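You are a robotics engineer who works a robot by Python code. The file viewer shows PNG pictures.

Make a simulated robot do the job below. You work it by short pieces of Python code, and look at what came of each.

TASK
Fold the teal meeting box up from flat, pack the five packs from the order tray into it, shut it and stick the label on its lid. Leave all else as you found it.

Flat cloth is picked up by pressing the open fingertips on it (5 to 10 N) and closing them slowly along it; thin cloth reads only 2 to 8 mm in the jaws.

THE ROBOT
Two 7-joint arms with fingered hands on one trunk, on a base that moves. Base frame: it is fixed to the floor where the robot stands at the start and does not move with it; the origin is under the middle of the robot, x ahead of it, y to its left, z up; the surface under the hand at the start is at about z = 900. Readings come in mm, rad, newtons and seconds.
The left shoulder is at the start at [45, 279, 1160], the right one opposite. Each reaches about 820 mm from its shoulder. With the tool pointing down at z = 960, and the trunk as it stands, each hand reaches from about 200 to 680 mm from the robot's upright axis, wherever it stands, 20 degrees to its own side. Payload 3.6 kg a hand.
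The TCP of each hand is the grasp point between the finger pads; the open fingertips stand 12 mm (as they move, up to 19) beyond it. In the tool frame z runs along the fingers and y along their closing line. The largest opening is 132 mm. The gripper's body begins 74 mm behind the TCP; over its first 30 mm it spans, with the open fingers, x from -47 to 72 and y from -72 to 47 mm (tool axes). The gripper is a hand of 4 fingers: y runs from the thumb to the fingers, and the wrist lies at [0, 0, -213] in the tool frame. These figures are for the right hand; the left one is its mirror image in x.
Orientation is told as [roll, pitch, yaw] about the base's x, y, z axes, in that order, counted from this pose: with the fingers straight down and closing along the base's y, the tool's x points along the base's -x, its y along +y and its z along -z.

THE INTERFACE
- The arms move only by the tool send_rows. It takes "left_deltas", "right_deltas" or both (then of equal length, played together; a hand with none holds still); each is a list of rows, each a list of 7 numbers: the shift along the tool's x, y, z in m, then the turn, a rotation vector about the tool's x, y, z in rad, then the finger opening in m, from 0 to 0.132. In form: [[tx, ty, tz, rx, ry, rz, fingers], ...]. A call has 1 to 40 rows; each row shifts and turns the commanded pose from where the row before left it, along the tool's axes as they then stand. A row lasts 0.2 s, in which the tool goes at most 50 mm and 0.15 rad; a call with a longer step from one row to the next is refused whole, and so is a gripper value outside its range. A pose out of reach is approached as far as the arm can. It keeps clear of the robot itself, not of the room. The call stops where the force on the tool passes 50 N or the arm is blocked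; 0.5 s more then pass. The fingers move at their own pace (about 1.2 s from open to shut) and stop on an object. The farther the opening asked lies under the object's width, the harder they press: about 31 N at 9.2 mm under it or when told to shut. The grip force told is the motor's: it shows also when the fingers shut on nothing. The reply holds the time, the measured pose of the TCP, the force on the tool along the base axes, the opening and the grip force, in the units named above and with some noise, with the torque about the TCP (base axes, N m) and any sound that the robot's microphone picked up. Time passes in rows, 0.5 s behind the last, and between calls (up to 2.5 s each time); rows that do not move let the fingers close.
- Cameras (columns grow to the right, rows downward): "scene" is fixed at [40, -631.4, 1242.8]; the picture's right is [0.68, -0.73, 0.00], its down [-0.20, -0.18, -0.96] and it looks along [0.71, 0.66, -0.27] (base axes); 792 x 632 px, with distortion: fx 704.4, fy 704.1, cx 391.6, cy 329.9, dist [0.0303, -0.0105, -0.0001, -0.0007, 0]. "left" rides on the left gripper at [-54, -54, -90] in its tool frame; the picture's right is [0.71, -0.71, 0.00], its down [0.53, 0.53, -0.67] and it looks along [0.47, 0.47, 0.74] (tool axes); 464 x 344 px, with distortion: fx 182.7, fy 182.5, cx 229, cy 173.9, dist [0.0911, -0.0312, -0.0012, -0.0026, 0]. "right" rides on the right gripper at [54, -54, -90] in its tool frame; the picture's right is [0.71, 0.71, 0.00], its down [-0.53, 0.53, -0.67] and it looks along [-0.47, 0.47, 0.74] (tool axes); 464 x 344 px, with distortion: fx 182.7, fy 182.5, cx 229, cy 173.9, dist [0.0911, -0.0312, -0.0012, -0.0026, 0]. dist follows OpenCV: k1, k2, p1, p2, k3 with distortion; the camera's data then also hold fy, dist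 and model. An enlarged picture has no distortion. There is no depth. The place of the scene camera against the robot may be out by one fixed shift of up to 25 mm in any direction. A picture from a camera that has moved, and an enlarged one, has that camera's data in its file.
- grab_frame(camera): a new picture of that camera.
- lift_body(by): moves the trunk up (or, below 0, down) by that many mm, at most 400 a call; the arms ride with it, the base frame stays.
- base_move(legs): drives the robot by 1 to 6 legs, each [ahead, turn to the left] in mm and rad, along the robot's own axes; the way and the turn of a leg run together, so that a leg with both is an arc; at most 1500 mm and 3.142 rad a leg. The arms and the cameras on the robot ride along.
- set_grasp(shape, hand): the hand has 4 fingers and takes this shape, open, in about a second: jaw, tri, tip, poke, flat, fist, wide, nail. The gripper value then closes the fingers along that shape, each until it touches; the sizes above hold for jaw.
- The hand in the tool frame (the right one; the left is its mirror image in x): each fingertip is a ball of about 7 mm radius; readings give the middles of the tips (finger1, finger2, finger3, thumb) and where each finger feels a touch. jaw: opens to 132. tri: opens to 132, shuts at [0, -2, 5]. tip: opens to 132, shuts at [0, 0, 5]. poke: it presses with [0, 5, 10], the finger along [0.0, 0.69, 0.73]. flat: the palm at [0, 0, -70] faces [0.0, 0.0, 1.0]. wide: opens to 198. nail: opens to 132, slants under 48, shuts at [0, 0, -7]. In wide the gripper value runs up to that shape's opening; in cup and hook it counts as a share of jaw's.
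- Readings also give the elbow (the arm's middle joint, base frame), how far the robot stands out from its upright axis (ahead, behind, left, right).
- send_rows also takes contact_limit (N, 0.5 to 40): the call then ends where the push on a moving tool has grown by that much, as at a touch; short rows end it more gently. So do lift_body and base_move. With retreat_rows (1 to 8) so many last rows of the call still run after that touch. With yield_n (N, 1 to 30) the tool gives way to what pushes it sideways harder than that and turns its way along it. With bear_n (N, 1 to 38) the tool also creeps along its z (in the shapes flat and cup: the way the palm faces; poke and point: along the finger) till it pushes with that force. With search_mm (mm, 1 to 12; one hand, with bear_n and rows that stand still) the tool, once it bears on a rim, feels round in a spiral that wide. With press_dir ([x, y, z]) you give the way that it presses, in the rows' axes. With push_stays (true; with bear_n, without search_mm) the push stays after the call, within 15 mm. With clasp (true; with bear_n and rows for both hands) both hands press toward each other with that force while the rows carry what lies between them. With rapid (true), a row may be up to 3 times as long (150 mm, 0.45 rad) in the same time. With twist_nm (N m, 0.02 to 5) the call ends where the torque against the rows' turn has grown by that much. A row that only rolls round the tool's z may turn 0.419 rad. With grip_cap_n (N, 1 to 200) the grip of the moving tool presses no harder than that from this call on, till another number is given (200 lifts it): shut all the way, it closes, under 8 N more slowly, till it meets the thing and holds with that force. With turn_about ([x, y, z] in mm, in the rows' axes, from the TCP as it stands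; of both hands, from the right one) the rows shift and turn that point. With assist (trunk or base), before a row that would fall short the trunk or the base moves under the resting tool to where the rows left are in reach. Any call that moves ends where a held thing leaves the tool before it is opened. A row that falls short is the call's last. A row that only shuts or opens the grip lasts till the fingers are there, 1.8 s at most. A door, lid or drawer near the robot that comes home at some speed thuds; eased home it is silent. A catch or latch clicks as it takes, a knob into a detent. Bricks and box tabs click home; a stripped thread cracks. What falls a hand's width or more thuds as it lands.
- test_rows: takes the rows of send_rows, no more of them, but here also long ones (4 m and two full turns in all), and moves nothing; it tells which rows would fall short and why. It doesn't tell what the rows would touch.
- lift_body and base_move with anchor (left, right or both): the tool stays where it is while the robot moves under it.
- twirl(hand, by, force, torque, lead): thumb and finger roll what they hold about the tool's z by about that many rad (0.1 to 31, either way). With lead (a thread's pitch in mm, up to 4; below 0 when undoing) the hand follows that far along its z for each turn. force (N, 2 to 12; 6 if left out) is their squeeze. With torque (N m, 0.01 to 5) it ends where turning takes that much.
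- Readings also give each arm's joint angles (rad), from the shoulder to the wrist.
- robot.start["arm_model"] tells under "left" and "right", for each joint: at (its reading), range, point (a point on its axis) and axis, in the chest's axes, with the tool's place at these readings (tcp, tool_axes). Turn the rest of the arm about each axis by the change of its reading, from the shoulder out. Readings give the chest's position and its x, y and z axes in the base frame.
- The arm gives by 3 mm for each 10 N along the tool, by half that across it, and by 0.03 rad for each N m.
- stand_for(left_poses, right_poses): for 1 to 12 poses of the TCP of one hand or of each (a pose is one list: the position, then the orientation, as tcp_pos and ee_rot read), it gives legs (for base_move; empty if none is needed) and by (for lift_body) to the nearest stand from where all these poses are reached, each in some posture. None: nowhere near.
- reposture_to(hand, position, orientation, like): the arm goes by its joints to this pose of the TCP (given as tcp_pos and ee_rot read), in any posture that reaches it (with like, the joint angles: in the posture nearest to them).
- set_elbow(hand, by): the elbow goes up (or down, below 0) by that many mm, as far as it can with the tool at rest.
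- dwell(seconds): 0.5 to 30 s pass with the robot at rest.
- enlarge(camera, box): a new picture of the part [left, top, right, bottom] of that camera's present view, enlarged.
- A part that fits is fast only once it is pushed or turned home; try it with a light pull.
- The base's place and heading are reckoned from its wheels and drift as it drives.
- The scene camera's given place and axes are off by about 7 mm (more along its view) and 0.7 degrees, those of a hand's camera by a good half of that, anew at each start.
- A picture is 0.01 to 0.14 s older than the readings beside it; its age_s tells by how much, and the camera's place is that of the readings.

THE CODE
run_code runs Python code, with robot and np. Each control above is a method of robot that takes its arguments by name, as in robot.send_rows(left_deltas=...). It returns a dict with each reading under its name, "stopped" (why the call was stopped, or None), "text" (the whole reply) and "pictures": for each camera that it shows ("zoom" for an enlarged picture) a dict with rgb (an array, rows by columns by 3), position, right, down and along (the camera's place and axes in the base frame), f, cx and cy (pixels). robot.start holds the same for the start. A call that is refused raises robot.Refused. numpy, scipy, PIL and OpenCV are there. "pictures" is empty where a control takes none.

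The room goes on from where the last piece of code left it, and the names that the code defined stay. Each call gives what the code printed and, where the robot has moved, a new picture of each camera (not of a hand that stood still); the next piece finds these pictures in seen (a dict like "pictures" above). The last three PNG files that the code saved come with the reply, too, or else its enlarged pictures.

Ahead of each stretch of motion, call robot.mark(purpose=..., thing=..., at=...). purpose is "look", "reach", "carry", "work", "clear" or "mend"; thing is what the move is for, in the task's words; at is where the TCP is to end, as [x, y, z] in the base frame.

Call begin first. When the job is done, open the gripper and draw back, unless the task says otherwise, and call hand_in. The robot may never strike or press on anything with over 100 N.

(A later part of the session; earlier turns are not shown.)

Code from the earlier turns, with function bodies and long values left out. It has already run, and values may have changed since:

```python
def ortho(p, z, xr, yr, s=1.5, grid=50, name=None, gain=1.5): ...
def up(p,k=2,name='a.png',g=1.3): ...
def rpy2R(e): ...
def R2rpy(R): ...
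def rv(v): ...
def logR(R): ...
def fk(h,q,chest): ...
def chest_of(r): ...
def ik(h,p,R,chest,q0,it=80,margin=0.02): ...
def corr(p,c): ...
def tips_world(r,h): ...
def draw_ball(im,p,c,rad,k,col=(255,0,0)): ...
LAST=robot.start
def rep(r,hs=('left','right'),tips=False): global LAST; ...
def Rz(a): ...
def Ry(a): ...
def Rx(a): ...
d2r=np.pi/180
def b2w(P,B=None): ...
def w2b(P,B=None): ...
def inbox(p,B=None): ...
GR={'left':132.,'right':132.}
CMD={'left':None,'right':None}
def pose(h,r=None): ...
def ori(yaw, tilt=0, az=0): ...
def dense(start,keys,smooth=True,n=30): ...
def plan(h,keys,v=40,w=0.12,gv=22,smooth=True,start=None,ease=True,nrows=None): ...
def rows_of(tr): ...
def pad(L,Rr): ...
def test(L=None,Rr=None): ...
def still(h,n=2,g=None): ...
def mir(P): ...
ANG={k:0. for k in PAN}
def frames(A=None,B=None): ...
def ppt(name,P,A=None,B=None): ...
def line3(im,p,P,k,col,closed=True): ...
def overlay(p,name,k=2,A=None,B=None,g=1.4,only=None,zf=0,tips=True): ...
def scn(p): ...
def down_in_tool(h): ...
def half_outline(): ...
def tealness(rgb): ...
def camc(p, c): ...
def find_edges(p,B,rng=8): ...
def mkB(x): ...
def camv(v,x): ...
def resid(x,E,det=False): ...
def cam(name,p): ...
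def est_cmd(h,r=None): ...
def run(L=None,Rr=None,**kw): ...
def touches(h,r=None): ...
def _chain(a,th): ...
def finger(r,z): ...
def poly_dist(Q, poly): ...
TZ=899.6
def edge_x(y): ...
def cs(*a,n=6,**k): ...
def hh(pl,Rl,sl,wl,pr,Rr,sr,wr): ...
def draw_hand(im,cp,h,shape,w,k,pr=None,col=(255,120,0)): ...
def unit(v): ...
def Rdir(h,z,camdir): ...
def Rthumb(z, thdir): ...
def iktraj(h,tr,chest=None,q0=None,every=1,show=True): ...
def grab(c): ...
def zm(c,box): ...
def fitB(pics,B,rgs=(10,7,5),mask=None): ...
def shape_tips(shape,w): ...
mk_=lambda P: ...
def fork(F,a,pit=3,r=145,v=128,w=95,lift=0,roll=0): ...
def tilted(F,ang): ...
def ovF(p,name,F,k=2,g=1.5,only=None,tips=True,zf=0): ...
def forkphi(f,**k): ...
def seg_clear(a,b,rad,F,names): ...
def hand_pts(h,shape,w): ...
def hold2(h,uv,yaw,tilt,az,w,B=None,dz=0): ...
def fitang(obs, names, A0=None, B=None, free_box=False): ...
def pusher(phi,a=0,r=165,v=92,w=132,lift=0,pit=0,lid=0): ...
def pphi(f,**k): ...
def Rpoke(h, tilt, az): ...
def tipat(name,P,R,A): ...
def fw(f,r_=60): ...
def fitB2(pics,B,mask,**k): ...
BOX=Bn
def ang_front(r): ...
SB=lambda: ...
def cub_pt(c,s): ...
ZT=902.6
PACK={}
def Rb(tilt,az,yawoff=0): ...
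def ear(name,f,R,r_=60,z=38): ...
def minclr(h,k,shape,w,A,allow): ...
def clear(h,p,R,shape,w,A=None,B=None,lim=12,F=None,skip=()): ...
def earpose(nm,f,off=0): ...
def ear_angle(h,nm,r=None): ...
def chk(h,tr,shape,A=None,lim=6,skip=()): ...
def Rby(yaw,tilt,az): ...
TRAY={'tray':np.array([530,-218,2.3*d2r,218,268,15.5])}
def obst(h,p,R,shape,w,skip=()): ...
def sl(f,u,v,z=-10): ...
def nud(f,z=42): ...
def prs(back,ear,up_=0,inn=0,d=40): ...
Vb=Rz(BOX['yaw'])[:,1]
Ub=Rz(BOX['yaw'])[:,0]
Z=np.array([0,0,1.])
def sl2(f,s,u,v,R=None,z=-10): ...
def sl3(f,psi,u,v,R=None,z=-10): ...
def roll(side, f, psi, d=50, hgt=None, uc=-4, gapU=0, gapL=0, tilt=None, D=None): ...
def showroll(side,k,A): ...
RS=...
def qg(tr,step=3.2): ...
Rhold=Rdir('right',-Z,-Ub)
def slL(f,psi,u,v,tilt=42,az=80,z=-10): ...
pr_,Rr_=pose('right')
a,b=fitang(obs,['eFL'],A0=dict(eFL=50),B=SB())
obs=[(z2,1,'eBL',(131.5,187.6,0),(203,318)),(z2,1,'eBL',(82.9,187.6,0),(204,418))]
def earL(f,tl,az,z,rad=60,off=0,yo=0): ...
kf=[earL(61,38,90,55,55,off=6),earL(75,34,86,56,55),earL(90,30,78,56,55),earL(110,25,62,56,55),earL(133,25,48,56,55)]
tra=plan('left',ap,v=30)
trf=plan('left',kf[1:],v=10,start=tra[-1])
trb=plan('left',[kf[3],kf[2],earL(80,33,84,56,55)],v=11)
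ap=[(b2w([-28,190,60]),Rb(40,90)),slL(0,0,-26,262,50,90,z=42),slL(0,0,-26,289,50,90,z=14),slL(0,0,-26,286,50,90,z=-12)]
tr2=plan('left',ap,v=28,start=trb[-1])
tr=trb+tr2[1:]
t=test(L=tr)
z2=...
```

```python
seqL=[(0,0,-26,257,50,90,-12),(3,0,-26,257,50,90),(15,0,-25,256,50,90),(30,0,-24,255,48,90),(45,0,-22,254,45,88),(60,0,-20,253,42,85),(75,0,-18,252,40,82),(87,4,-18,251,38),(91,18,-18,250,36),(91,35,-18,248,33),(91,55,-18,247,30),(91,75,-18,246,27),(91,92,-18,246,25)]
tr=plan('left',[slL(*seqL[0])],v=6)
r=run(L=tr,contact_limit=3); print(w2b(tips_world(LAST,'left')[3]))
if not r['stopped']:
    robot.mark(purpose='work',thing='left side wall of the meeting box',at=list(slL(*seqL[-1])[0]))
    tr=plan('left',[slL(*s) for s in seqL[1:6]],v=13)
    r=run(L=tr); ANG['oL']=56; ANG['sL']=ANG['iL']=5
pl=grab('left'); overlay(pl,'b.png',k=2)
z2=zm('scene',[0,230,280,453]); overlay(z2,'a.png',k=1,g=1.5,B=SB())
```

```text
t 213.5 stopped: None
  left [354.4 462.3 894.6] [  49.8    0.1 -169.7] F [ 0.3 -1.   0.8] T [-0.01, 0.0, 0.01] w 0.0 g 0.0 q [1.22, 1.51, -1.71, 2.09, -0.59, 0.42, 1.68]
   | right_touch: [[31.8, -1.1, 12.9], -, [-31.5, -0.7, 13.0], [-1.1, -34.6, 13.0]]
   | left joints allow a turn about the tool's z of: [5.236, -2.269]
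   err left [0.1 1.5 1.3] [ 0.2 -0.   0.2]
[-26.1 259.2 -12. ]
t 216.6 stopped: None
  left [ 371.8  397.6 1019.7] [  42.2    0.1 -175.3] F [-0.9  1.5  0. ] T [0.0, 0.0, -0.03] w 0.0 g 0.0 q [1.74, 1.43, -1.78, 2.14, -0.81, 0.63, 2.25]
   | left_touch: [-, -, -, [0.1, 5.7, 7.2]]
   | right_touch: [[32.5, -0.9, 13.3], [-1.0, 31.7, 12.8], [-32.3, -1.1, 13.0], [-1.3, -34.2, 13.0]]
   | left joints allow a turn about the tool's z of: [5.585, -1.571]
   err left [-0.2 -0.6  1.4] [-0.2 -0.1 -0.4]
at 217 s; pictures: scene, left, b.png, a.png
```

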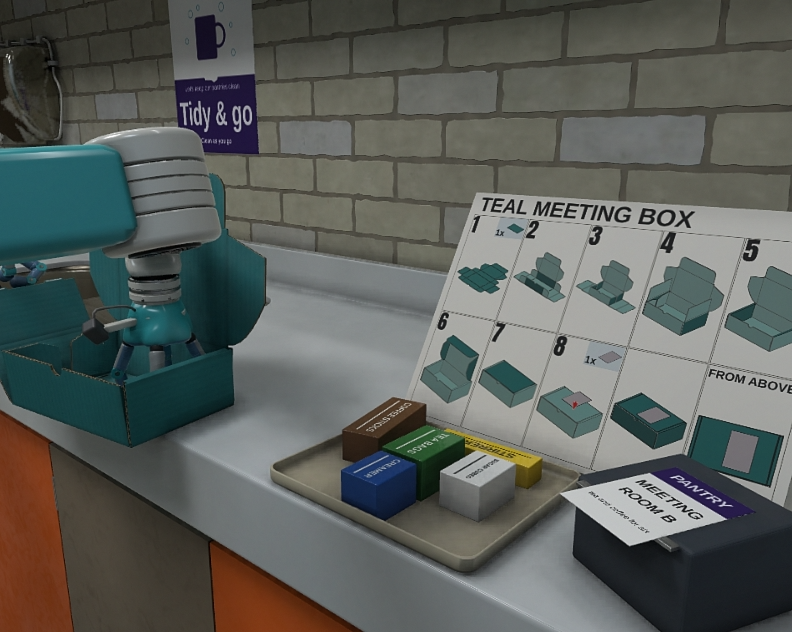

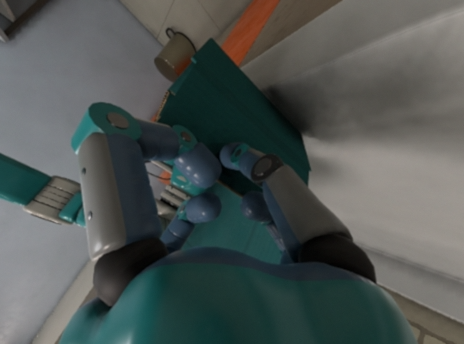

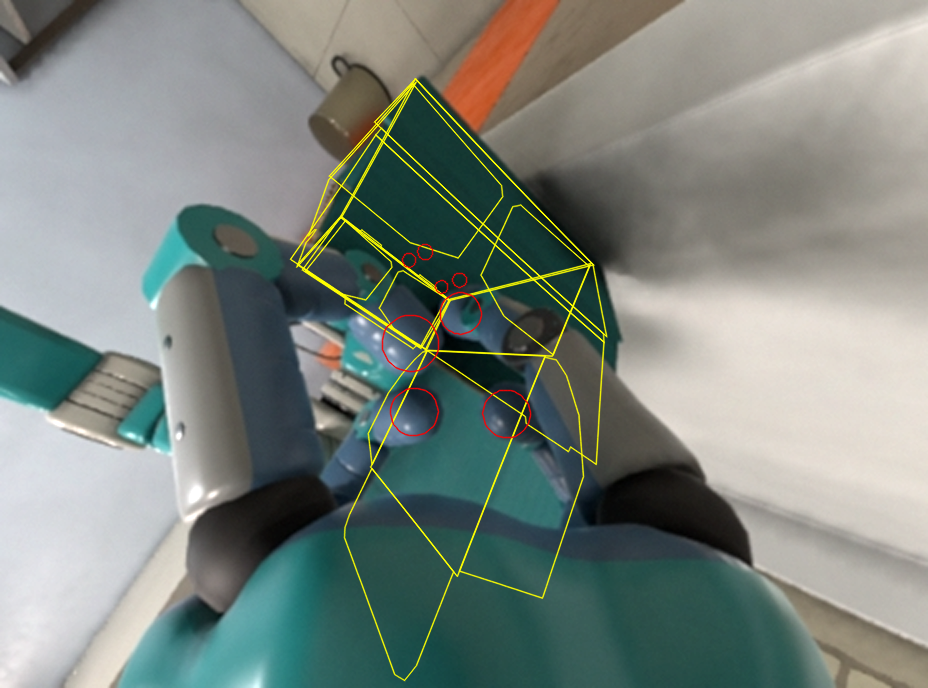

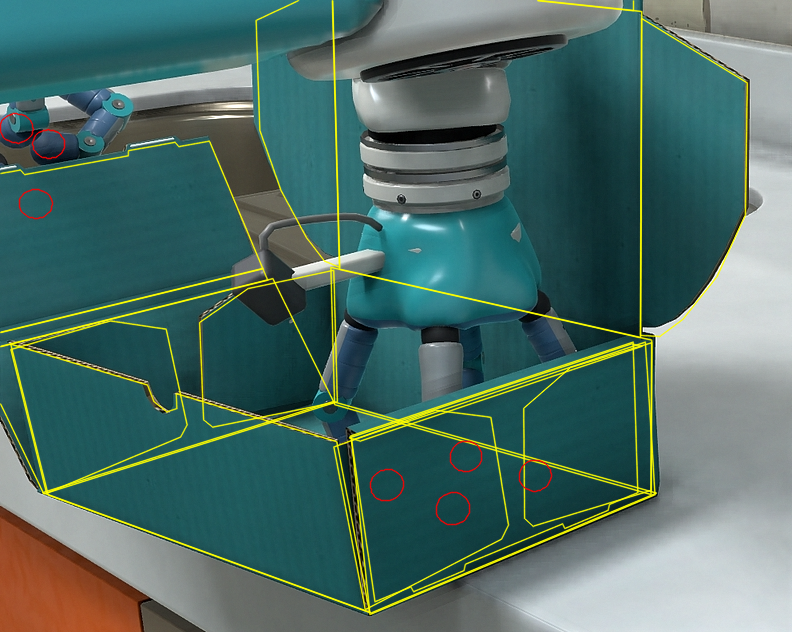

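```python
tr=plan('left',[slL(*s) for s in seqL[6:]],v=11.5); t=test(L=tr)
if 'every row is in reach' in t['text']:
    r=run(L=tr); ANG.update(oL=90,sL=45,iL=45,eFL=89,eBL=89)
pr=grab('right'); overlay(pr,'b.png',k=2)
z2=zm('scene',[0,230,280,453]); overlay(z2,'a.png',k=1,g=1.5,B=SB())
```

```text
every row is in reach
left fingertips at the last pose, as now bent (base frame): [[378.0, 279.0, 1013.0], [397.0, 261.0, 1022.0], [416.0, 279.0, 1013.0], [397.0, 265.0, 985.0]]
t 220.1 stopped: None
  left [395.6 267.3 989.3] [  24.9    0.2 -179.8] F [-0.9  0.2  2. ] T [-0.01, -0.01, 0.01] w 0.0 g 0.1 q [1.98, 0.83, -1.9, 1.88, -0.97, 0.67, 2.67]
   | left_touch: [-, -, -, [3.2, 4.6, 10.2]]
   | right_touch: [[31.6, -1.4, 12.6], [1.2, 31.3, 12.2], [-31.8, -1.1, 12.6], [-0.3, -33.7, 11.9]]
   | left joints allow a turn about the tool's z of: [5.934, -1.396]
   err left [-2.1 -0.  -0.4] [ 0.1 -0.2  0.1]
at 220 s; pictures: scene, left, b.png, a.png
```

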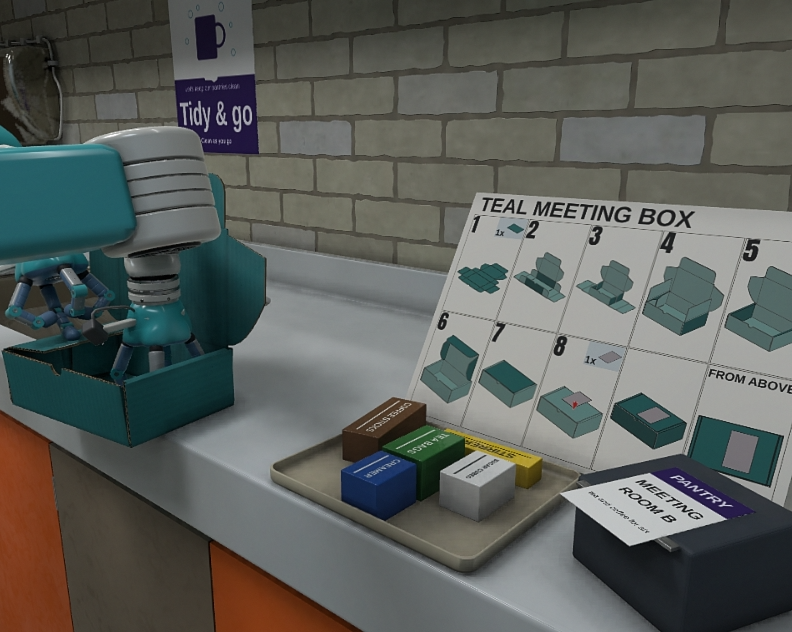

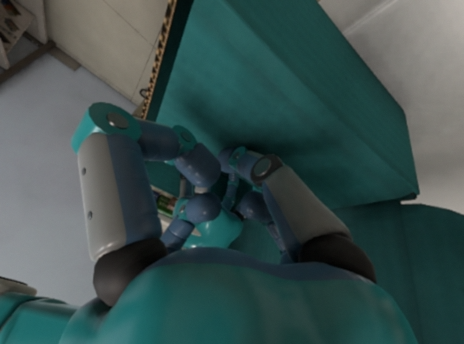

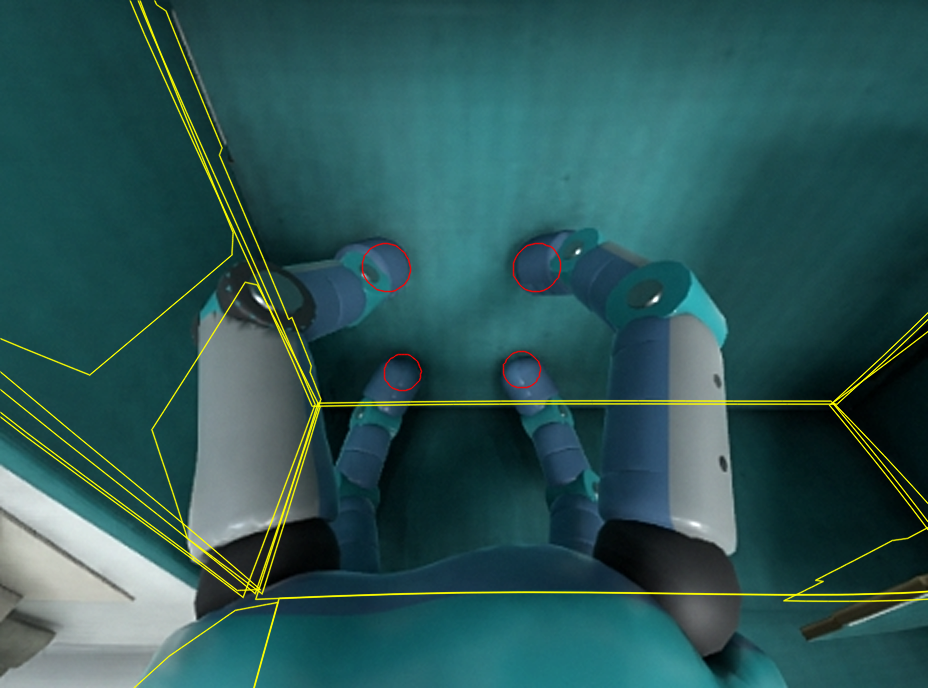

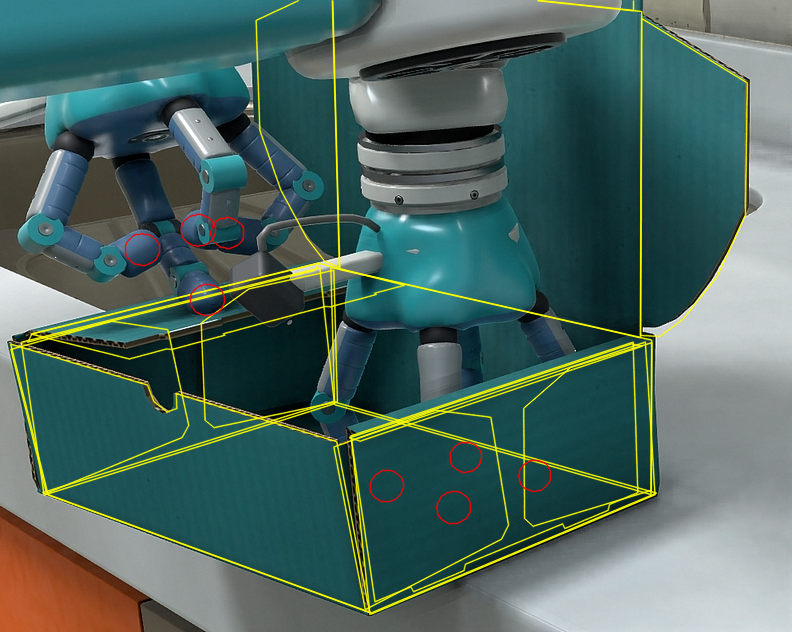

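```python
def rollL(f,psi,**kw):
    p,R,g=roll('L',f,psi,**kw); z=R[:,2]
    return p,Rdir('left',z,np.cross(Ub,z)*(1 if np.cross(Ub,z)@Vb>0 else -1)),g
for f,s,kw in RS:
    print(f,s,end=' '); showroll('L',rollL(f,s,**kw),{'oL':f,'sL':s/2,'iL':s/2})
kS=rollL(*RS[0][:2],**RS[0][2]); kP=(kS[0]-22*kS[1][:,2],kS[1])
Arest={'oL':62,'sL':22,'iL':22}
print(cs('left',kP[0],kP[1],'jaw',132,Arest,lim=30),'|', cs('left',kP[0],kP[1],'poke',0,Arest,lim=30))
rel=[slL(91,72,-18,246,28),slL(88,57,-18,247,31,79),slL(75,48,-16,247,35,76),slL(60,42,-14,247,39,74)]
tr1=plan('left',rel,v=15); tr2=plan('left',[kP],v=24,start=tr1[-1]); chk('left',tr2,'poke',A=Arest,lim=8)
tr3=plan('left',[rollL(f,s,**kw)[:2] for f,s,kw in RS],v=30,start=tr2[-1]); tr=tr1+tr2[1:]
iktraj('left',tr+tr3[1:],every=3); t=test(L=tr+tr3[1:])
```

```text
62 44 [ -4.  185.7  92.3] tilt 47 g 113 [(8.8, 'f2.D', 'iL'), (8.8, 'f3.D', 'iL')] (148, 'f3.tip', 'palm') 447
76 52 [ -4.  143.4  91.9] tilt 47 g 112 [(4.8, 'f2.D', 'iL'), (4.8, 'f3.D', 'iL')] (107, 'f3.tip', 'palm') 406
90 62 [ -4.  106.5  78.2] tilt 49 g 113 [(5.0, 'f2.D', 'iL'), (5.0, 'f3.D', 'iL'), (7.8, 'th.tip', 'eBL')] (71, 'f3.tip', 'palm') 368
90 85 [-4.  98.9 65.8] tilt 41 g 107 [(3.8, 'th.tip', 'eBL'), (3.9, 'f1.tip', 'eFL'), (4.6, 'f2.D', 'iL')] (61, 'f3.tip', 'palm') 354
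90 110 [-4.  96.2 51.8] tilt 31 g 92 [(1.7, 'th.tip', 'eBL'), (1.9, 'f1.tip', 'eFL'), (3.8, 'f1.D', 'oL')] (62, 'f3.D', 'palm') 348
90 135 [-4.  99.2 39.4] tilt 21 g 72 [(1.6, 'th.tip', 'eBL'), (1.7, 'f1.tip', 'eFL'), (3.5, 'f1.D', 'oL')] (67, 'f3.D', 'f2.P') 351
90 155 [ -4.  104.5  31.8] tilt 12 g 51 [(1.5, 'th.tip', 'eBL'), (1.6, 'f1.tip', 'eFL'), (3.3, 'f1.D', 'oL')] (73, 'f2.M', 'f1.M') 358
90 170 [ -4.  109.7  28.3] tilt 5 g 33 [(1.4, 'th.tip', 'eBL'), (1.5, 'f1.tip', 'eFL'), (3.1, 'f1.D', 'oL')] (75, 'palm', 'palm') 363
90 180 [ -4.  113.5  26.9] tilt 0 g 21 [(1.3, 'th.tip', 'eBL'), (1.4, 'f1.tip', 'eFL'), (2.9, 'f1.D', 'oL')] (65, 'wrist', 'wrist') 366
f2.tip-iL:22 f3.tip-iL:22 f2.D-iL:26 f3.D-iL:26 | 
rows 7 0:th.tip-iL 6
0 [1.98, 0.82, -1.91, 1.89, -0.98, 0.65, 2.68] el [ 288.  591. 1314.] err 0 0.00
3 [1.94, 0.96, -1.83, 1.93, -0.91, 0.68, 2.56] el [ 272.  631. 1309.] err 0 0.00
6 [1.84, 1.13, -1.75, 1.97, -0.83, 0.74, 2.35] el [ 250.  680. 1290.] err 0 0.00
9 [1.74, 1.24, -1.7, 1.98, -0.76, 0.79, 2.17] el [ 229.  713. 1272.] err 0 0.00
12 [1.67, 1.34, -1.67, 2.06, -0.84, 0.7, 1.94] el [ 207.  736. 1260.] err 0 0.00
15 [1.53, 1.45, -1.59, 2.12, -0.87, 0.6, 1.58] el [ 178.  761. 1243.] err 0 0.00
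18 [1.54, 1.34, -1.64, 2.11, -0.97, 0.49, 1.63] el [ 206.  744. 1236.] err 0 0.00
21 [1.7, 1.09, -1.81, 2.04, -1.15, 0.38, 1.93] el [ 263.  682. 1253.] err 0 0.00
24 [1.9, 0.87, -1.97, 1.94, -1.21, 0.59, 2.16] el [ 290.  610. 1293.] err 0 0.00
27 [1.99, 0.66, -2.02, 1.8, -1.15, 0.87, 2.22] el [ 303.  544. 1307.] err 0 0.00
28 [2.0, 0.63, -2.03, 1.78, -1.13, 0.92, 2.22] el [ 304.  533. 1308.] err 0 0.00
every row is in reach
left fingertips at the last pose, as now bent (base frame): [[388.0, 330.0, 957.0], [392.0, 303.0, 956.0], [419.0, 309.0, 956.0], [401.0, 316.0, 926.0]]
at 220 s; pictures: scene
```

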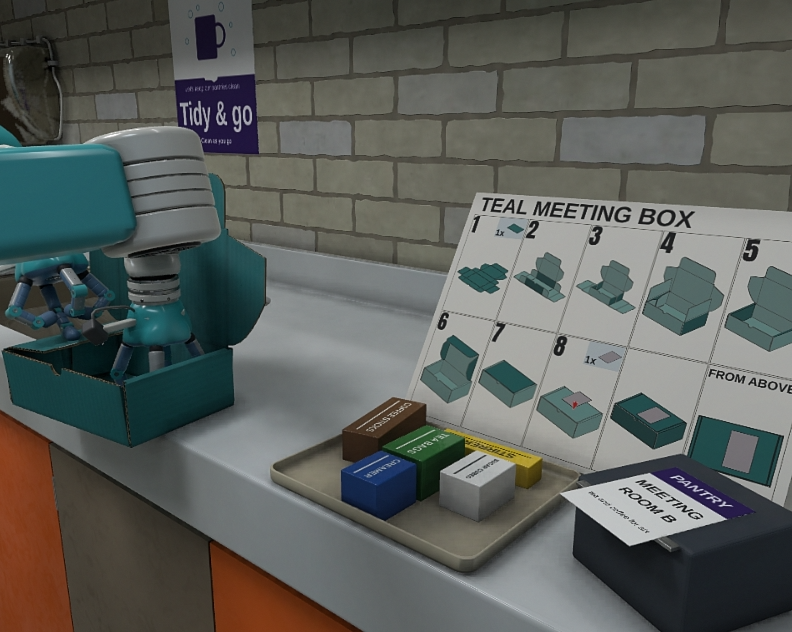

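```python
robot.mark(purpose='reach',thing='left inner wall of the meeting box',at=list(kS[0]))
r=run(L=tr)
r=robot.set_grasp(shape='jaw',hand='left'); rep(r,('left',)); GR['left']=132; CMD['left']=est_cmd('left')
ANG.update(Arest)
pl=grab('left'); overlay(pl,'b.png',k=2)
z2=zm('scene',[0,230,280,453]); overlay(z2,'a.png',k=1,g=1.5,B=SB())
```

```text
t 223.8 stopped: None
  left [ 388.9  406.3 1008.8] [ 37.3  31.  156.1] F [-0.1 -0.4 -0.2] T [-0.03, 0.01, -0.01] w 0.0 g 0.1 q [1.49, 1.46, -1.56, 2.12, -0.86, 0.59, 1.51]
   | right_touch: [[32.1, -0.8, 12.2], -, [-31.9, -0.5, 12.2], [-1.0, -34.0, 11.6]]
   | left joints allow a turn about the tool's z of: [4.712, -2.443]
   err left [ 2.3  0.7 -1. ] [-0.   0.2  0.2]
t 224.7 stopped: None
  left [ 389.2  405.9 1009.2] [ 37.3  31.  156.2] F [-0.2  0.4  0.1] T [0.0, 0.01, -0.01] w 129.4 g 0.0 q [1.49, 1.46, -1.56, 2.12, -0.86, 0.59, 1.51]
   | right_touch: [[31.8, -1.2, 13.1], -, [-31.1, -1.6, 12.9], [-0.9, -33.5, 12.0]]
at 225 s; pictures: scene, left, b.png, a.png
```

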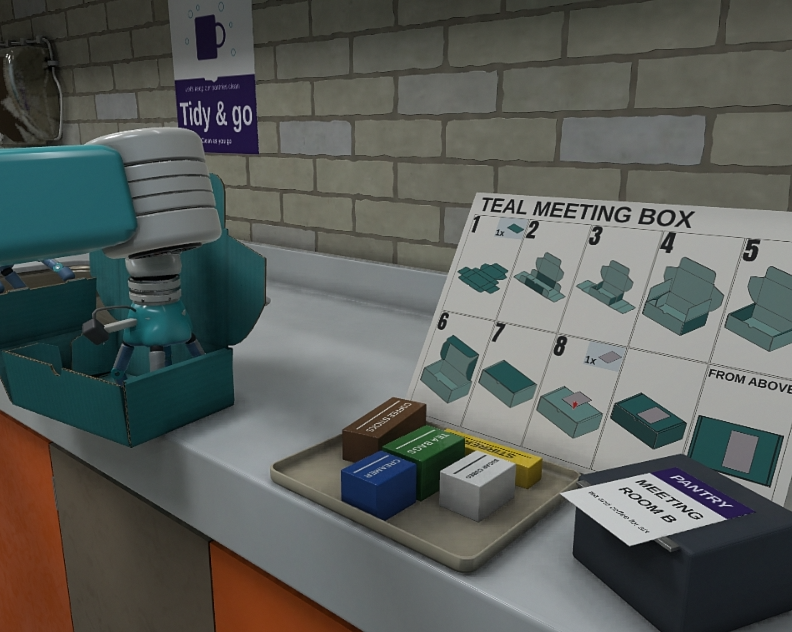

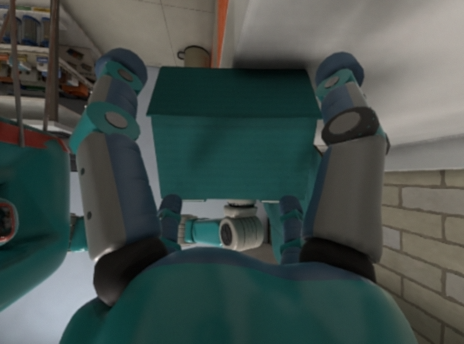

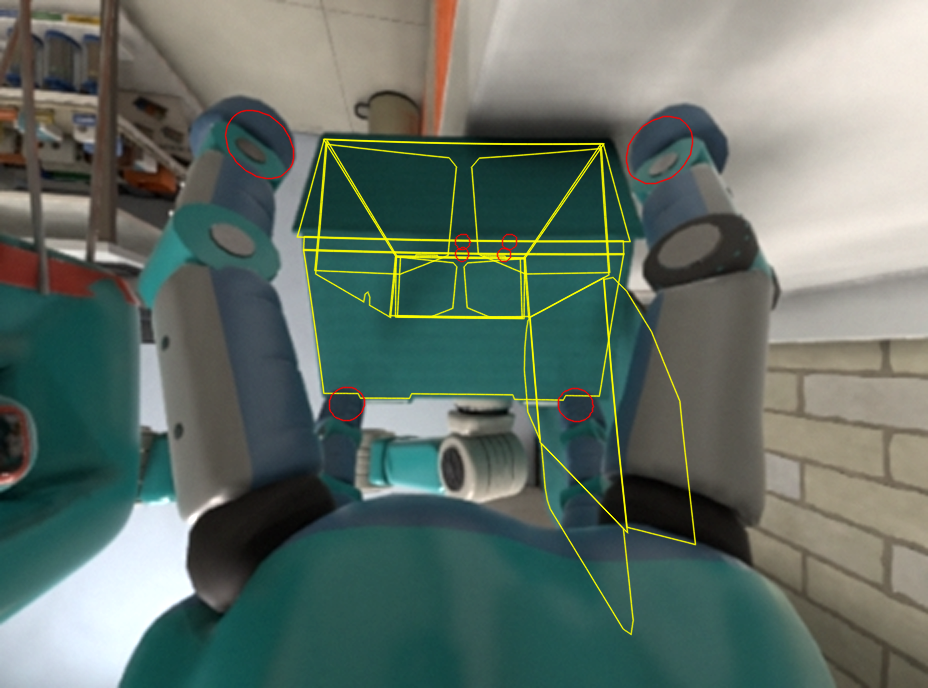

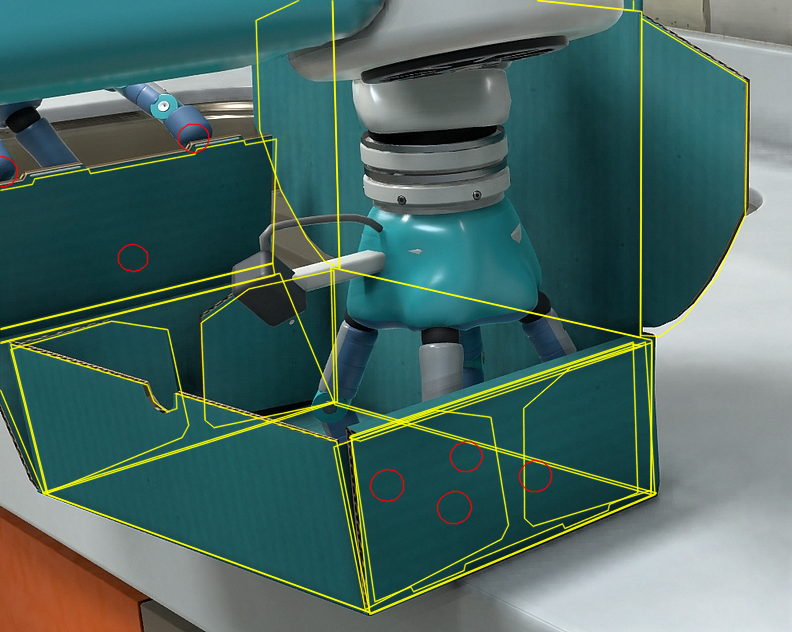

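```python
keys=[rollL(f,s,**kw) for f,s,kw in RS[:5]]
robot.mark(purpose='work',thing='left inner wall of the meeting box',at=list(rollL(90,180,hgt=27,d=46)[0]))
tr=qg(plan('left',keys,v=11,w=0.06,gv=6))
r=run(L=tr,grip_cap_n=24)
ANG.update(oL=90,sL=55,iL=55)
print(w2b(tips_world(LAST,'left')))
pl=grab('left'); overlay(pl,'b.png',k=2)
z2=zm('scene',[0,230,280,453]); overlay(z2,'a.png',k=1,g=1.5,B=SB())
```

```text
t 228.6 stopped: None
  left [403.7 304.  953.5] [ 23.3  21.4 149.3] F [0.1 1.1 1.4] T [-0.04, -0.02, -0.03] w 90.9 g 0.1 q [1.86, 0.96, -1.93, 1.99, -1.19, 0.49, 2.08]
   | left_touch: [-, [-2.7, 49.8, 10.6], [51.9, -3.3, 10.5], -]
   | right_touch: [[22.8, 1.0, 11.4], [0.2, 24.3, 11.1], [-24.3, 1.2, 11.4], [0.0, -30.7, 10.9]]
   | left joints allow a turn about the tool's z of: [5.236, -2.618]
   err left [-1.5  2.4 -0.8] [-0.1  0.1 -0.3]
[[-42.6 128.7  27.5]
 [-42.5  64.6  66.1]
 [ 32.7  64.   66.5]
 [ 32.5 128.1  28.3]]
at 229 s; pictures: scene, left, b.png, a.png
```

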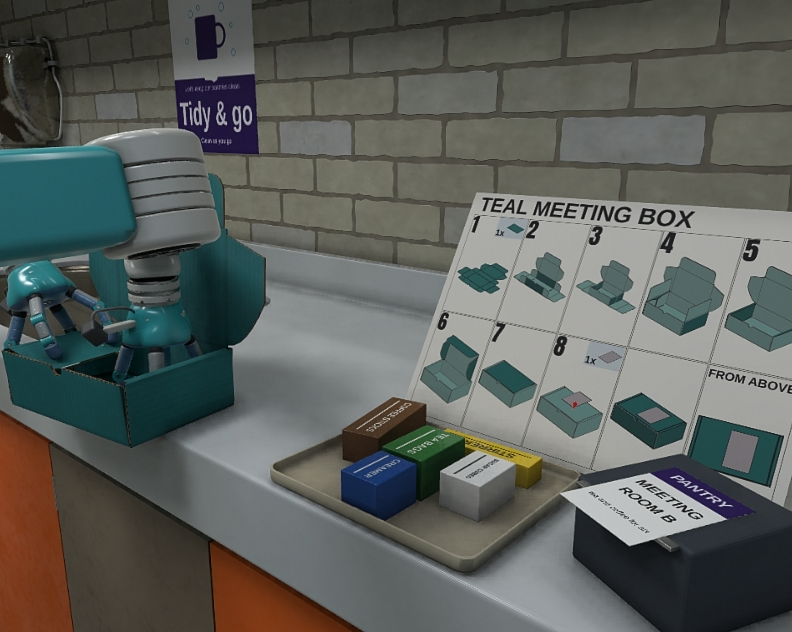

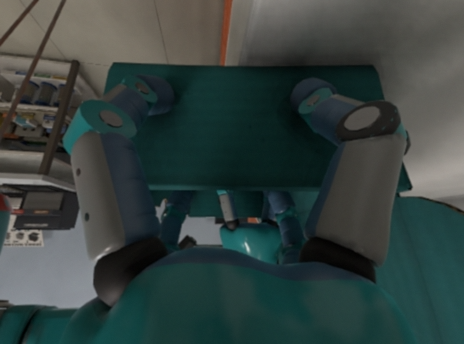

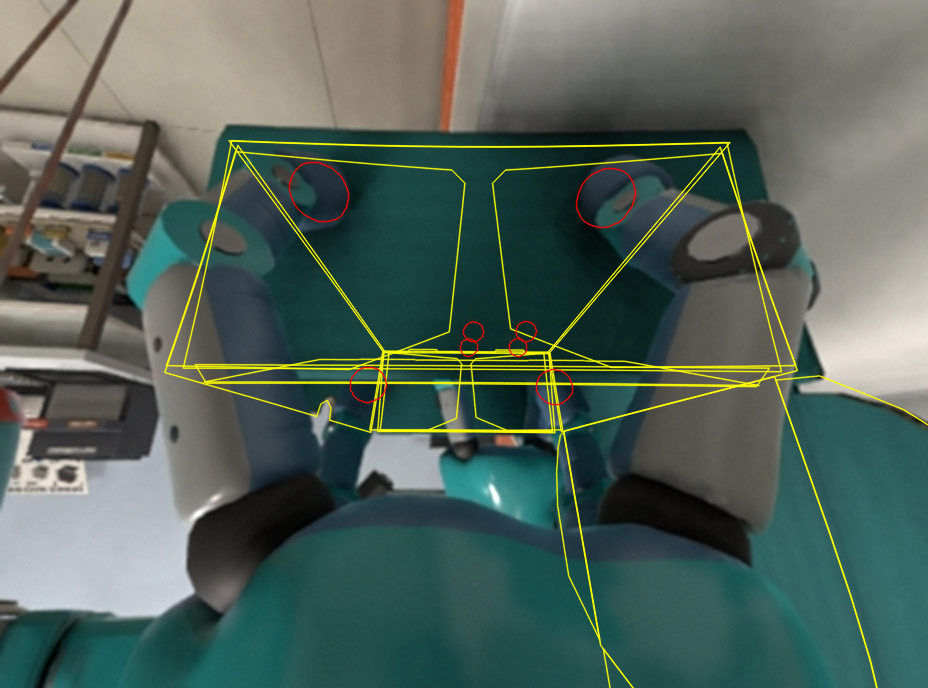

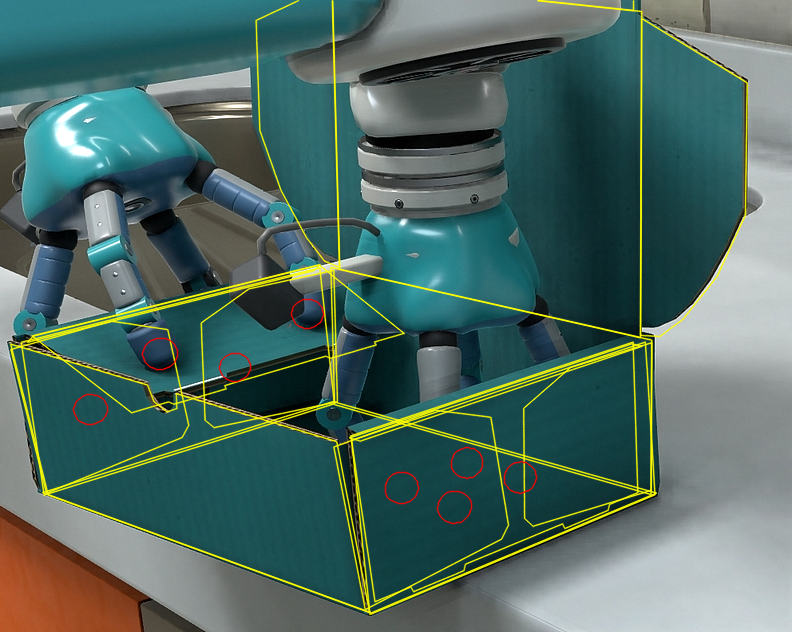

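```python
keys=[rollL(90,135,hgt=26),rollL(90,155,hgt=26,d=48),rollL(90,168,hgt=27,d=46),rollL(90,180,hgt=28,d=45)]
keys[-1]=(keys[-1][0]-1.0*Vb,keys[-1][1],9)
tr=qg(plan('left',keys,v=8,w=0.05,gv=5.5)); tr+=[tr[-1]]*3
r=run(L=tr)
print([l for l in r['text'].split('\n') if 'click' in l or 'sound' in l or 'hear' in l])
ANG.update(sL=90,iL=90,eFL=90,eBL=90)
print(w2b(tips_world(LAST,'left')))
pr=grab('right'); overlay(pr,'b.png',k=2)
z2=zm('scene',[0,230,280,453]); overlay(z2,'a.png',k=1,g=1.5,B=SB())
```

```text
t 233.2 stopped: None
  left [402.3 318.8 935.1] [ -0.3  -0.3 145.1] F [-0.8  5.3  0.3] T [0.06, 0.07, -0.2] w 35.8 g 24.1 q [2.02, 0.63, -2.03, 1.78, -1.11, 0.93, 2.21]
   | left_touch: [[-13.8, 2.9, 6.0], [-3.3, 6.5, 1.7], [6.2, -3.2, 1.7], [3.1, -13.4, 1.2]]
   | right_touch: [[23.0, 0.7, 10.8], [-0.6, 24.1, 10.7], [-24.1, 0.2, 11.7], [0.2, -31.3, 11.1]]
   | left joints allow a turn about the tool's z of: [5.236, -1.396]
   err left [-0.   1.1  0.7] [ 0.   0.  -0.1]
[]
[[-15.8 125.   31.6]
 [-10.2 107.4  35.6]
 [  3.7 107.9  35.5]
 [  7.  124.7  31.1]]
at 233 s; pictures: scene, left, b.png, a.png
```

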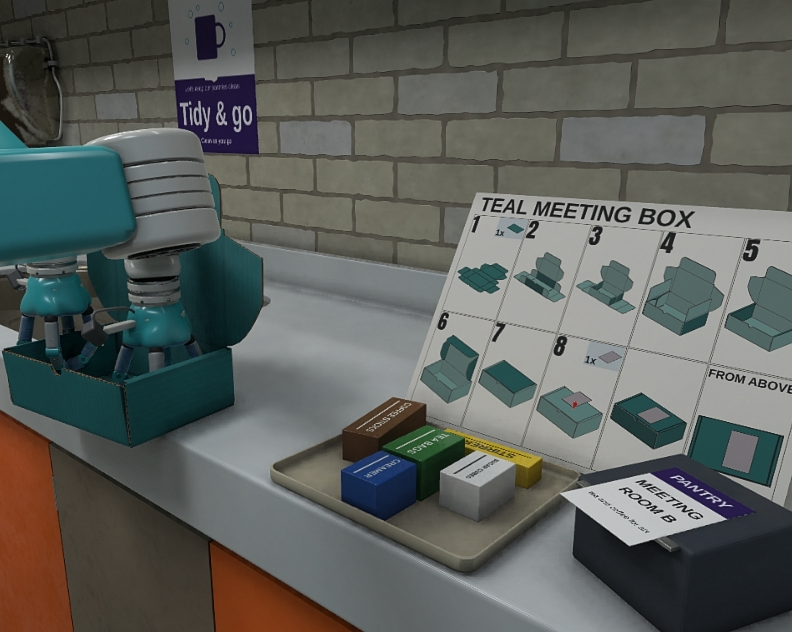

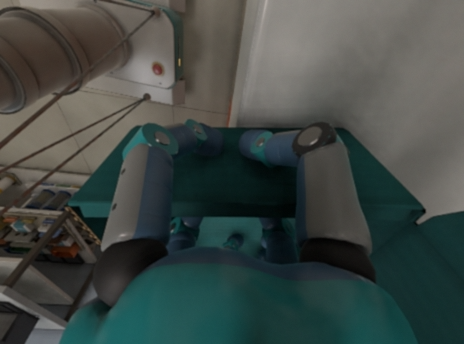

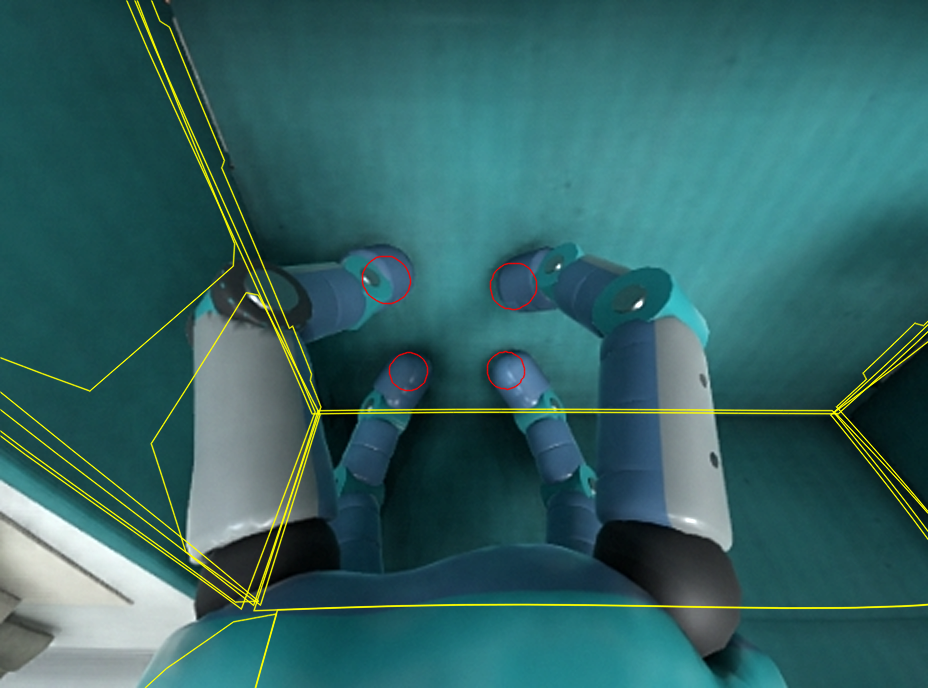

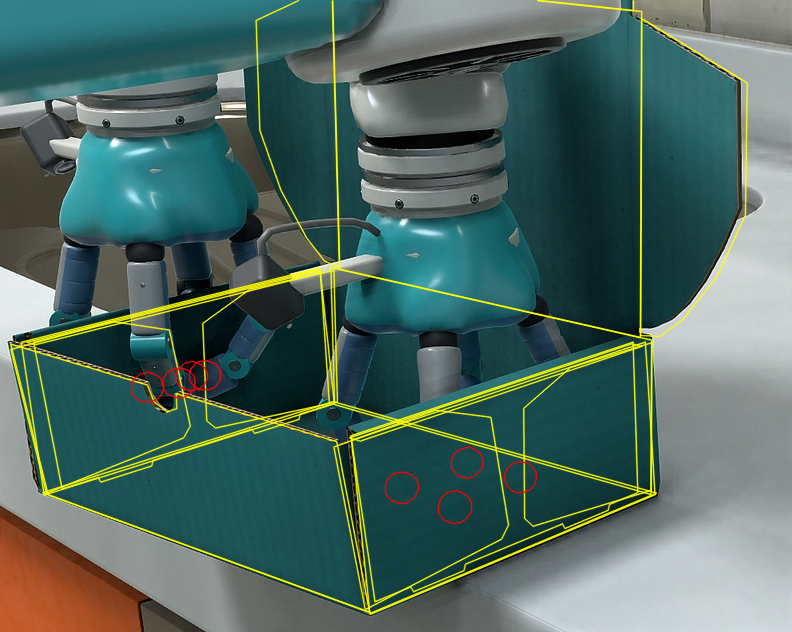

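```python
for g in (40,67,75,90):
    S,lab=hand_pts('right','jaw',g)
    print(g,[(l[3:],round(s[0]),round(s[2]),s[3]) for s,l in zip(S,lab) if l[:2]=='f1'])
print([(l,s.round().tolist()) for s,l in zip(S,lab) if l[:2] not in('f1','f2','f3','th')])
print(PACK,TRAY,ZT,TZ)
print(chest_of(LAST))
ps=grab('scene')
```

```text
40 [('P', 34, -75, np.float64(9.5)), ('P', 37, -68, np.float64(9.5)), ('P', 40, -61, np.float64(9.5)), ('P', 42, -54, np.float64(9.5)), ('P', 45, -47, np.float64(9.5)), ('P', 48, -40, np.float64(9.5)), ('M', 51, -33, np.float64(8.5)), ('M', 48, -26, np.float64(8.5)), ('M', 46, -19, np.float64(8.5)), ('M', 43, -12, np.float64(8.5)), ('D', 41, -5, np.float64(7.5)), ('D', 36, -2, np.float64(7.5)), ('D', 32, 2, np.float64(7.5)), ('tip', 27, 5, np.float64(7.0))]
67 [('P', 34, -75, np.float64(9.5)), ('P', 38, -69, np.float64(9.5)), ('P', 42, -62, np.float64(9.5)), ('P', 46, -56, np.float64(9.5)), ('P', 50, -49, np.float64(9.5)), ('P', 54, -43, np.float64(9.5)), ('M', 57, -37, np.float64(8.5)), ('M', 56, -29, np.float64(8.5)), ('M', 55, -22, np.float64(8.5)), ('M', 54, -14, np.float64(8.5)), ('D', 53, -7, np.float64(7.5)), ('D', 49, -3, np.float64(7.5)), ('D', 45, 1, np.float64(7.5)), ('tip', 40, 5, np.float64(7.0))]
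75 [('P', 34, -75, np.float64(9.5)), ('P', 38, -69, np.float64(9.5)), ('P', 42, -63, np.float64(9.5)), ('P', 47, -56, np.float64(9.5)), ('P', 51, -50, np.float64(9.5)), ('P', 55, -44, np.float64(9.5)), ('M', 59, -38, np.float64(8.5)), ('M', 58, -30, np.float64(8.5)), ('M', 57, -23, np.float64(8.5)), ('M', 57, -15, np.float64(8.5)), ('D', 56, -8, np.float64(7.5)), ('D', 52, -4, np.float64(7.5)), ('D', 48, 1, np.float64(7.5)), ('tip', 44, 5, np.float64(7.0))]
90 [('P', 34, -75, np.float64(9.5)), ('P', 39, -69, np.float64(9.5)), ('P', 43, -63, np.float64(9.5)), ('P', 48, -57, np.float64(9.5)), ('P', 52, -51, np.float64(9.5)), ('P', 57, -45, np.float64(9.5)), ('M', 61, -39, np.float64(8.5)), ('M', 61, -32, np.float64(8.5)), ('M', 61, -24, np.float64(8.5)), ('M', 61, -17, np.float64(8.5)), ('D', 61, -9, np.float64(7.5)), ('D', 58, -5, np.float64(7.5)), ('D', 55, 0, np.float64(7.5)), ('tip', 52, 5, np.float64(7.0))]
[('palm', [35.0, 0.0, -84.0, 12.0]), ('palm', [30.0, 17.0, -84.0, 12.0]), ('palm', [18.0, 30.0, -84.0, 12.0]), ('palm', [0.0, 35.0, -84.0, 12.0]), ('palm', [-17.0, 30.0, -84.0, 12.0]), ('palm', [-30.0, 17.0, -84.0, 12.0]), ('palm', [-35.0, 0.0, -84.0, 12.0]), ('palm', [-30.0, -18.0, -84.0, 12.0]), ('palm', [-18.0, -30.0, -84.0, 12.0]), ('palm', [-0.0, -35.0, -84.0, 12.0]), ('palm', [18.0, -30.0, -84.0, 12.0]), ('palm', [30.0, -18.0, -84.0, 12.0]), ('palm', [35.0, 0.0, -104.0, 12.0]), ('palm', [30.0, 17.0, -104.0, 12.0]), ('palm', [18.0, 30.0, -104.0, 12.0]), ('palm', [0.0, 35.0, -104.0, 12.0]), ('palm', [-17.0, 30.0, -104.0, 12.0]), ('palm', [-30.0, 17.0, -104.0, 12.0]), ('palm', [-35.0, 0.0, -104.0, 12.0]), ('palm', [-30.0, -18.0, -104.0, 12.0]), ('palm', [-18.0, -30.0, -104.0, 12.0]), ('palm', [-0.0, -35.0, -104.0, 12.0]), ('palm', [18.0, -30.0, -104.0, 12.0]), ('palm',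 [30.0, -18.0, -104.0, 12.0]), ('palm', [0.0, 0.0, -95.0, 25.0]), ('neck', [0.0, 0.0, -140.0, 38.0]), ('neck', [0.0, 0.0, -165.0, 38.0]), ('neck', [0.0, 0.0, -190.0, 38.0]), ('wrist', [0.0, 0.0, -213.0, 50.0]), ('cam', [60.0, -60.0, -100.0, 17.0]), ('cam', [45.0, -45.0, -105.0, 10.0])]
{'coffee': array([ 568.6, -124.8,    0.3,  111. ,   43.8,   34.4]), 'tea': array([ 534. , -210.6,    0. ,   70. ,   49. ,   41.5]), 'creamer': array([ 466.4, -214.2,    0. ,   55.1,   43.9,   40.1]), 'sugar': array([ 536.1, -276.1,    0. ,   59.2,   44.6,   35.5]), 'stirrers': array([ 599.2, -238.6,    0.1,   27. ,  115.9,   23.4])} {'tray': array([ 530. , -218. ,    0. ,  218. ,  268. ,   15.5])} 902.6 899.6
(array([ -18.8,  222.7, 1152.9]), array([[ 1.,  0.,  0.],
       [-0.,  1.,  0.],
       [-0., -0.,  1.]]))
at 233 s; pictures: none, as the robot has not moved
```

```python
Bn=dict(c=np.array([515,215,902.5]),yaw=-6*d2r); Rn=Rz(Bn['yaw'])
def bw(p,B=Bn): return Rz(B['yaw'])@np.array(p,float)+B['c']
def bd(d,B=Bn): return Rz(B['yaw'])@unit(np.array(d,float))
def tryik(h,seq,dx,q0=None):
    ch=chest_of(LAST); ch=(ch[0]+[dx,0,0],ch[1]); q=np.array(q0 if q0 is not None else LAST[h+'_joint angles'])
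    for n,p,R in seq:
        q,e1,e2=ik(h,np.array(p,float),R,ch,q); print('  %-10s'%n,np.round(p).tolist(),q.round(2).tolist(),round(e1),round(e2,2))
c45=np.sqrt(.5)
seqR=[('coffee',[569,-125,930],Rdir('right',-Z,[-1,0,0])),('stirr',[599,-239,922],Rdir('right',-Z,[-1,0,0])),('sugar',[536,-276,930],Rdir('right',-Z,[-1,0,0])),
('sugar2',[536,-276,930],Rdir('right',-Z,[0,-1,0])),
('place',bw([30,50,35]),Rdir('right',-Z,bd([-1,0,0]))),('place2',bw([30,50,35]),Rdir('right',-Z,bd([0,-1,0]))),('place3',bw([30,50,35]),Rdir('right',-Z,bd([0,1,0]))),
('tuck0',bw([85,-30,232]),Rdir('right',bd([.2,0,-1]),bd([0,-1,0]))),('tuck60',bw([80,-30,228]),Rdir('right',bd([1,0,-.6]),bd([0,-1,0]))),('tuck105',bw([75,-30,218]),Rdir('right',bd([1,0,.25]),bd([0,-1,0]))),
('flap0',bw([120,-175,150]),Rdir('right',bd([-.5,.8,-.3]),bd([0,0,1]))),('flap90',bw([60,-110,160]),Rdir('right',bd([-.34,.9,-.3]),bd([0,0,1]))),('lid60',bw([-10,-110,110]),Rdir('right',bd([-.1,.9,-.4]),bd([-.8,0,.5]))),
('entry',bw([-70,0,110]),Rdir('right',bd([.7,0,-.7]),bd([0,-1,0]))),('label',[440,-440,980],Rdir('right',[1,0,-.5],[0,-1,0]))]
for dx in (105,):
    print(dx); tryik('right',seqR,dx)
Rl=lambda tl,az: ori(az-6+90,tl,az-6)
seqL=[('flap0',bw([92,155,120]),Rl(60,85)),('flap90',bw([35,117,140]),Rl(60,100)),('flap137',bw([35,75,150]),Rl(55,120)),('strip',bw([-10,135,70]),Rdir('left',bd([0,-.7,-.7]),bd([0,1,-1])))]
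tryik('left',seqL,105)
```

```text
105
  coffee     [569, -125, 930] [1.47, 1.22, -1.54, 1.65, 1.72, -1.31, -0.09] 0 0.0
  stirr      [599, -239, 922] [1.39, 1.26, -1.54, 1.32, 1.78, -1.31, -0.48] 0 0.0
  sugar      [536, -276, 930] [1.36, 1.5, -1.55, 1.56, 1.78, -1.28, -0.48] 0 0.0
  sugar2     [536, -276, 930] [1.32, 1.5, -1.48, 1.56, 1.76, -1.3, -2.05] 0 0.0
  place      [550.0, 262.0, 938.0] [1.69, 0.25, -1.48, 1.19, 1.72, -1.41, 0.57] 0 0.0
  place2     [550.0, 262.0, 938.0] [1.66, 0.25, -1.42, 1.19, 1.67, -1.44, -1.0] 0 0.0
  place3     [550.0, 262.0, 938.0] [1.73, 0.25, -1.54, 1.19, 1.79, -1.36, 2.13] 0 0.0
  tuck0      [596.0, 176.0, 1134.0] [1.9, 0.55, -1.28, 1.28, 1.71, -1.66, -1.11] 0 0.0
  tuck60     [591.0, 177.0, 1130.0] [2.0, 0.62, -1.55, 1.96, 0.96, -1.56, -0.43] 0 0.0
  tuck105    [586.0, 177.0, 1120.0] [2.13, 0.23, -2.14, 1.98, 0.45, -1.97, 0.21] 0 0.0
  flap0      [616.0, 28.0, 1052.0] [1.68, 0.61, -2.52, 0.58, -2.45, -1.9, 0.24] 0 0.0
  flap90     [563.0, 99.0, 1062.0] [2.0, 0.79, -2.54, 1.4, -2.39, -1.33, 0.07] 0 0.0
  lid60      [494.0, 107.0, 1012.0] [1.97, 1.09, -2.36, 1.97, -2.44, -0.67, -1.05] 0 0.0
  entry      [445.0, 222.0, 1012.0] [2.94, -0.04, -2.2, 2.13, -1.59, 0.52, -2.86] 0 0.0
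  label      [440, -440, 980] [1.88, 1.34, -2.55, 2.49, -2.84, 1.61, -2.98] 204 0.71
  flap0      [623.0, 360.0, 1022.0] [1.48, 0.91, -1.54, 1.16, -0.29, 1.18, 1.53] 0 0.0
  flap90     [562.0, 328.0, 1042.0] [1.57, 1.17, -1.62, 1.78, -0.34, 0.6, 1.82] 0 0.0
  flap137    [558.0, 286.0, 1052.0] [2.03, 1.06, -2.08, 2.03, -0.45, 0.04, 2.34] 0 0.0
  strip      [519.0, 350.0, 972.0] [1.44, 1.15, -1.51, 1.84, -0.81, 0.78, 1.27] 0 0.0
at 233 s; pictures: none, as the robot has not moved
```

```python
Bn=dict(c=np.array([515,205,902.5]),yaw=-6*d2r)
CMD['right']=est_cmd('right'); CMD['left']=est_cmd('left')
pLm,RLm=pose('left'); rel_p=w2b(pLm); rel_R=Rz(BOX['yaw']).T@RLm
pLn=bw(rel_p,Bn); RLn=Rz(Bn['yaw'])@rel_R; print(rel_p,pLn,w2b(CMD['left'][0]))
Rpk=Rdir('right',-Z,[-1,0,0])
kR=[(b2w([22,-52,60]),Rhold,50),(b2w([10,-62,104]),Rhold,55),([425,30,1035],Rpk,70),([440,-110,1030],Rpk,80)]
trR=plan('right',kR,v=36); print(len(trR)); 
nlift=next(i for i,k in enumerate(trR) if w2b(k[0])[2]>100)+1
trL0=plan('left',[(pLm+0.5*Z,RLm)],nrows=nlift,ease=False)
trL1=plan('left',[(pLn+0.5*Z,RLn)],start=trL0[-1],v=13)
trL=trL0+trL1[1:]; print(nlift,len(trL))
L_,R_=pad(trL,trR)
for a,b in zip(L_,R_):
    Bi=dict(yaw=np.arctan2(*(a[1]@rel_R.T)[[1,0],0]),c=None); Bi['c']=a[0]-Rz(Bi['yaw'])@rel_p; Bi['c'][2]=902.5
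    print(cs('right',b[0],b[1],'jaw',b[2],None,Bi,lim=15,n=2),'|',hh(a[0],a[1],'jaw',20,b[0],b[1],'jaw',b[2])[0],end='; ')
t=test(L=trL,Rr=trR)
```

```text
[ -3.8 113.6  32.6] [523.1 318.4 935.1] [ -3.8 112.8  32.5]
13
5 17
f1.tip-base:-7 f2.tip-base:-7 | 68; th.tip-base:8 f1.tip-base:8 | 66; f3.M-iR:13 th.M-iR:14 | 67;  | 76;  | 91;  | 118;  | 148;  | 181;  | 215;  | 248;  | 282;  | 316;  | 332;  | 332;  | 333;  | 334;  | 334; every row is in reach
left fingertips at the last pose, as now bent (base frame): [[512.0, 329.0, 935.0], [516.0, 310.0, 938.0], [528.0, 309.0, 938.0], [535.0, 326.0, 935.0]]
right fingertips at the last pose, as now bent (base frame): [[424.0, -92.0, 1021.0], [459.0, -92.0, 1021.0], [459.0, -127.0, 1021.0], [420.0, -131.0, 1021.0]]
at 233 s; pictures: scene
```

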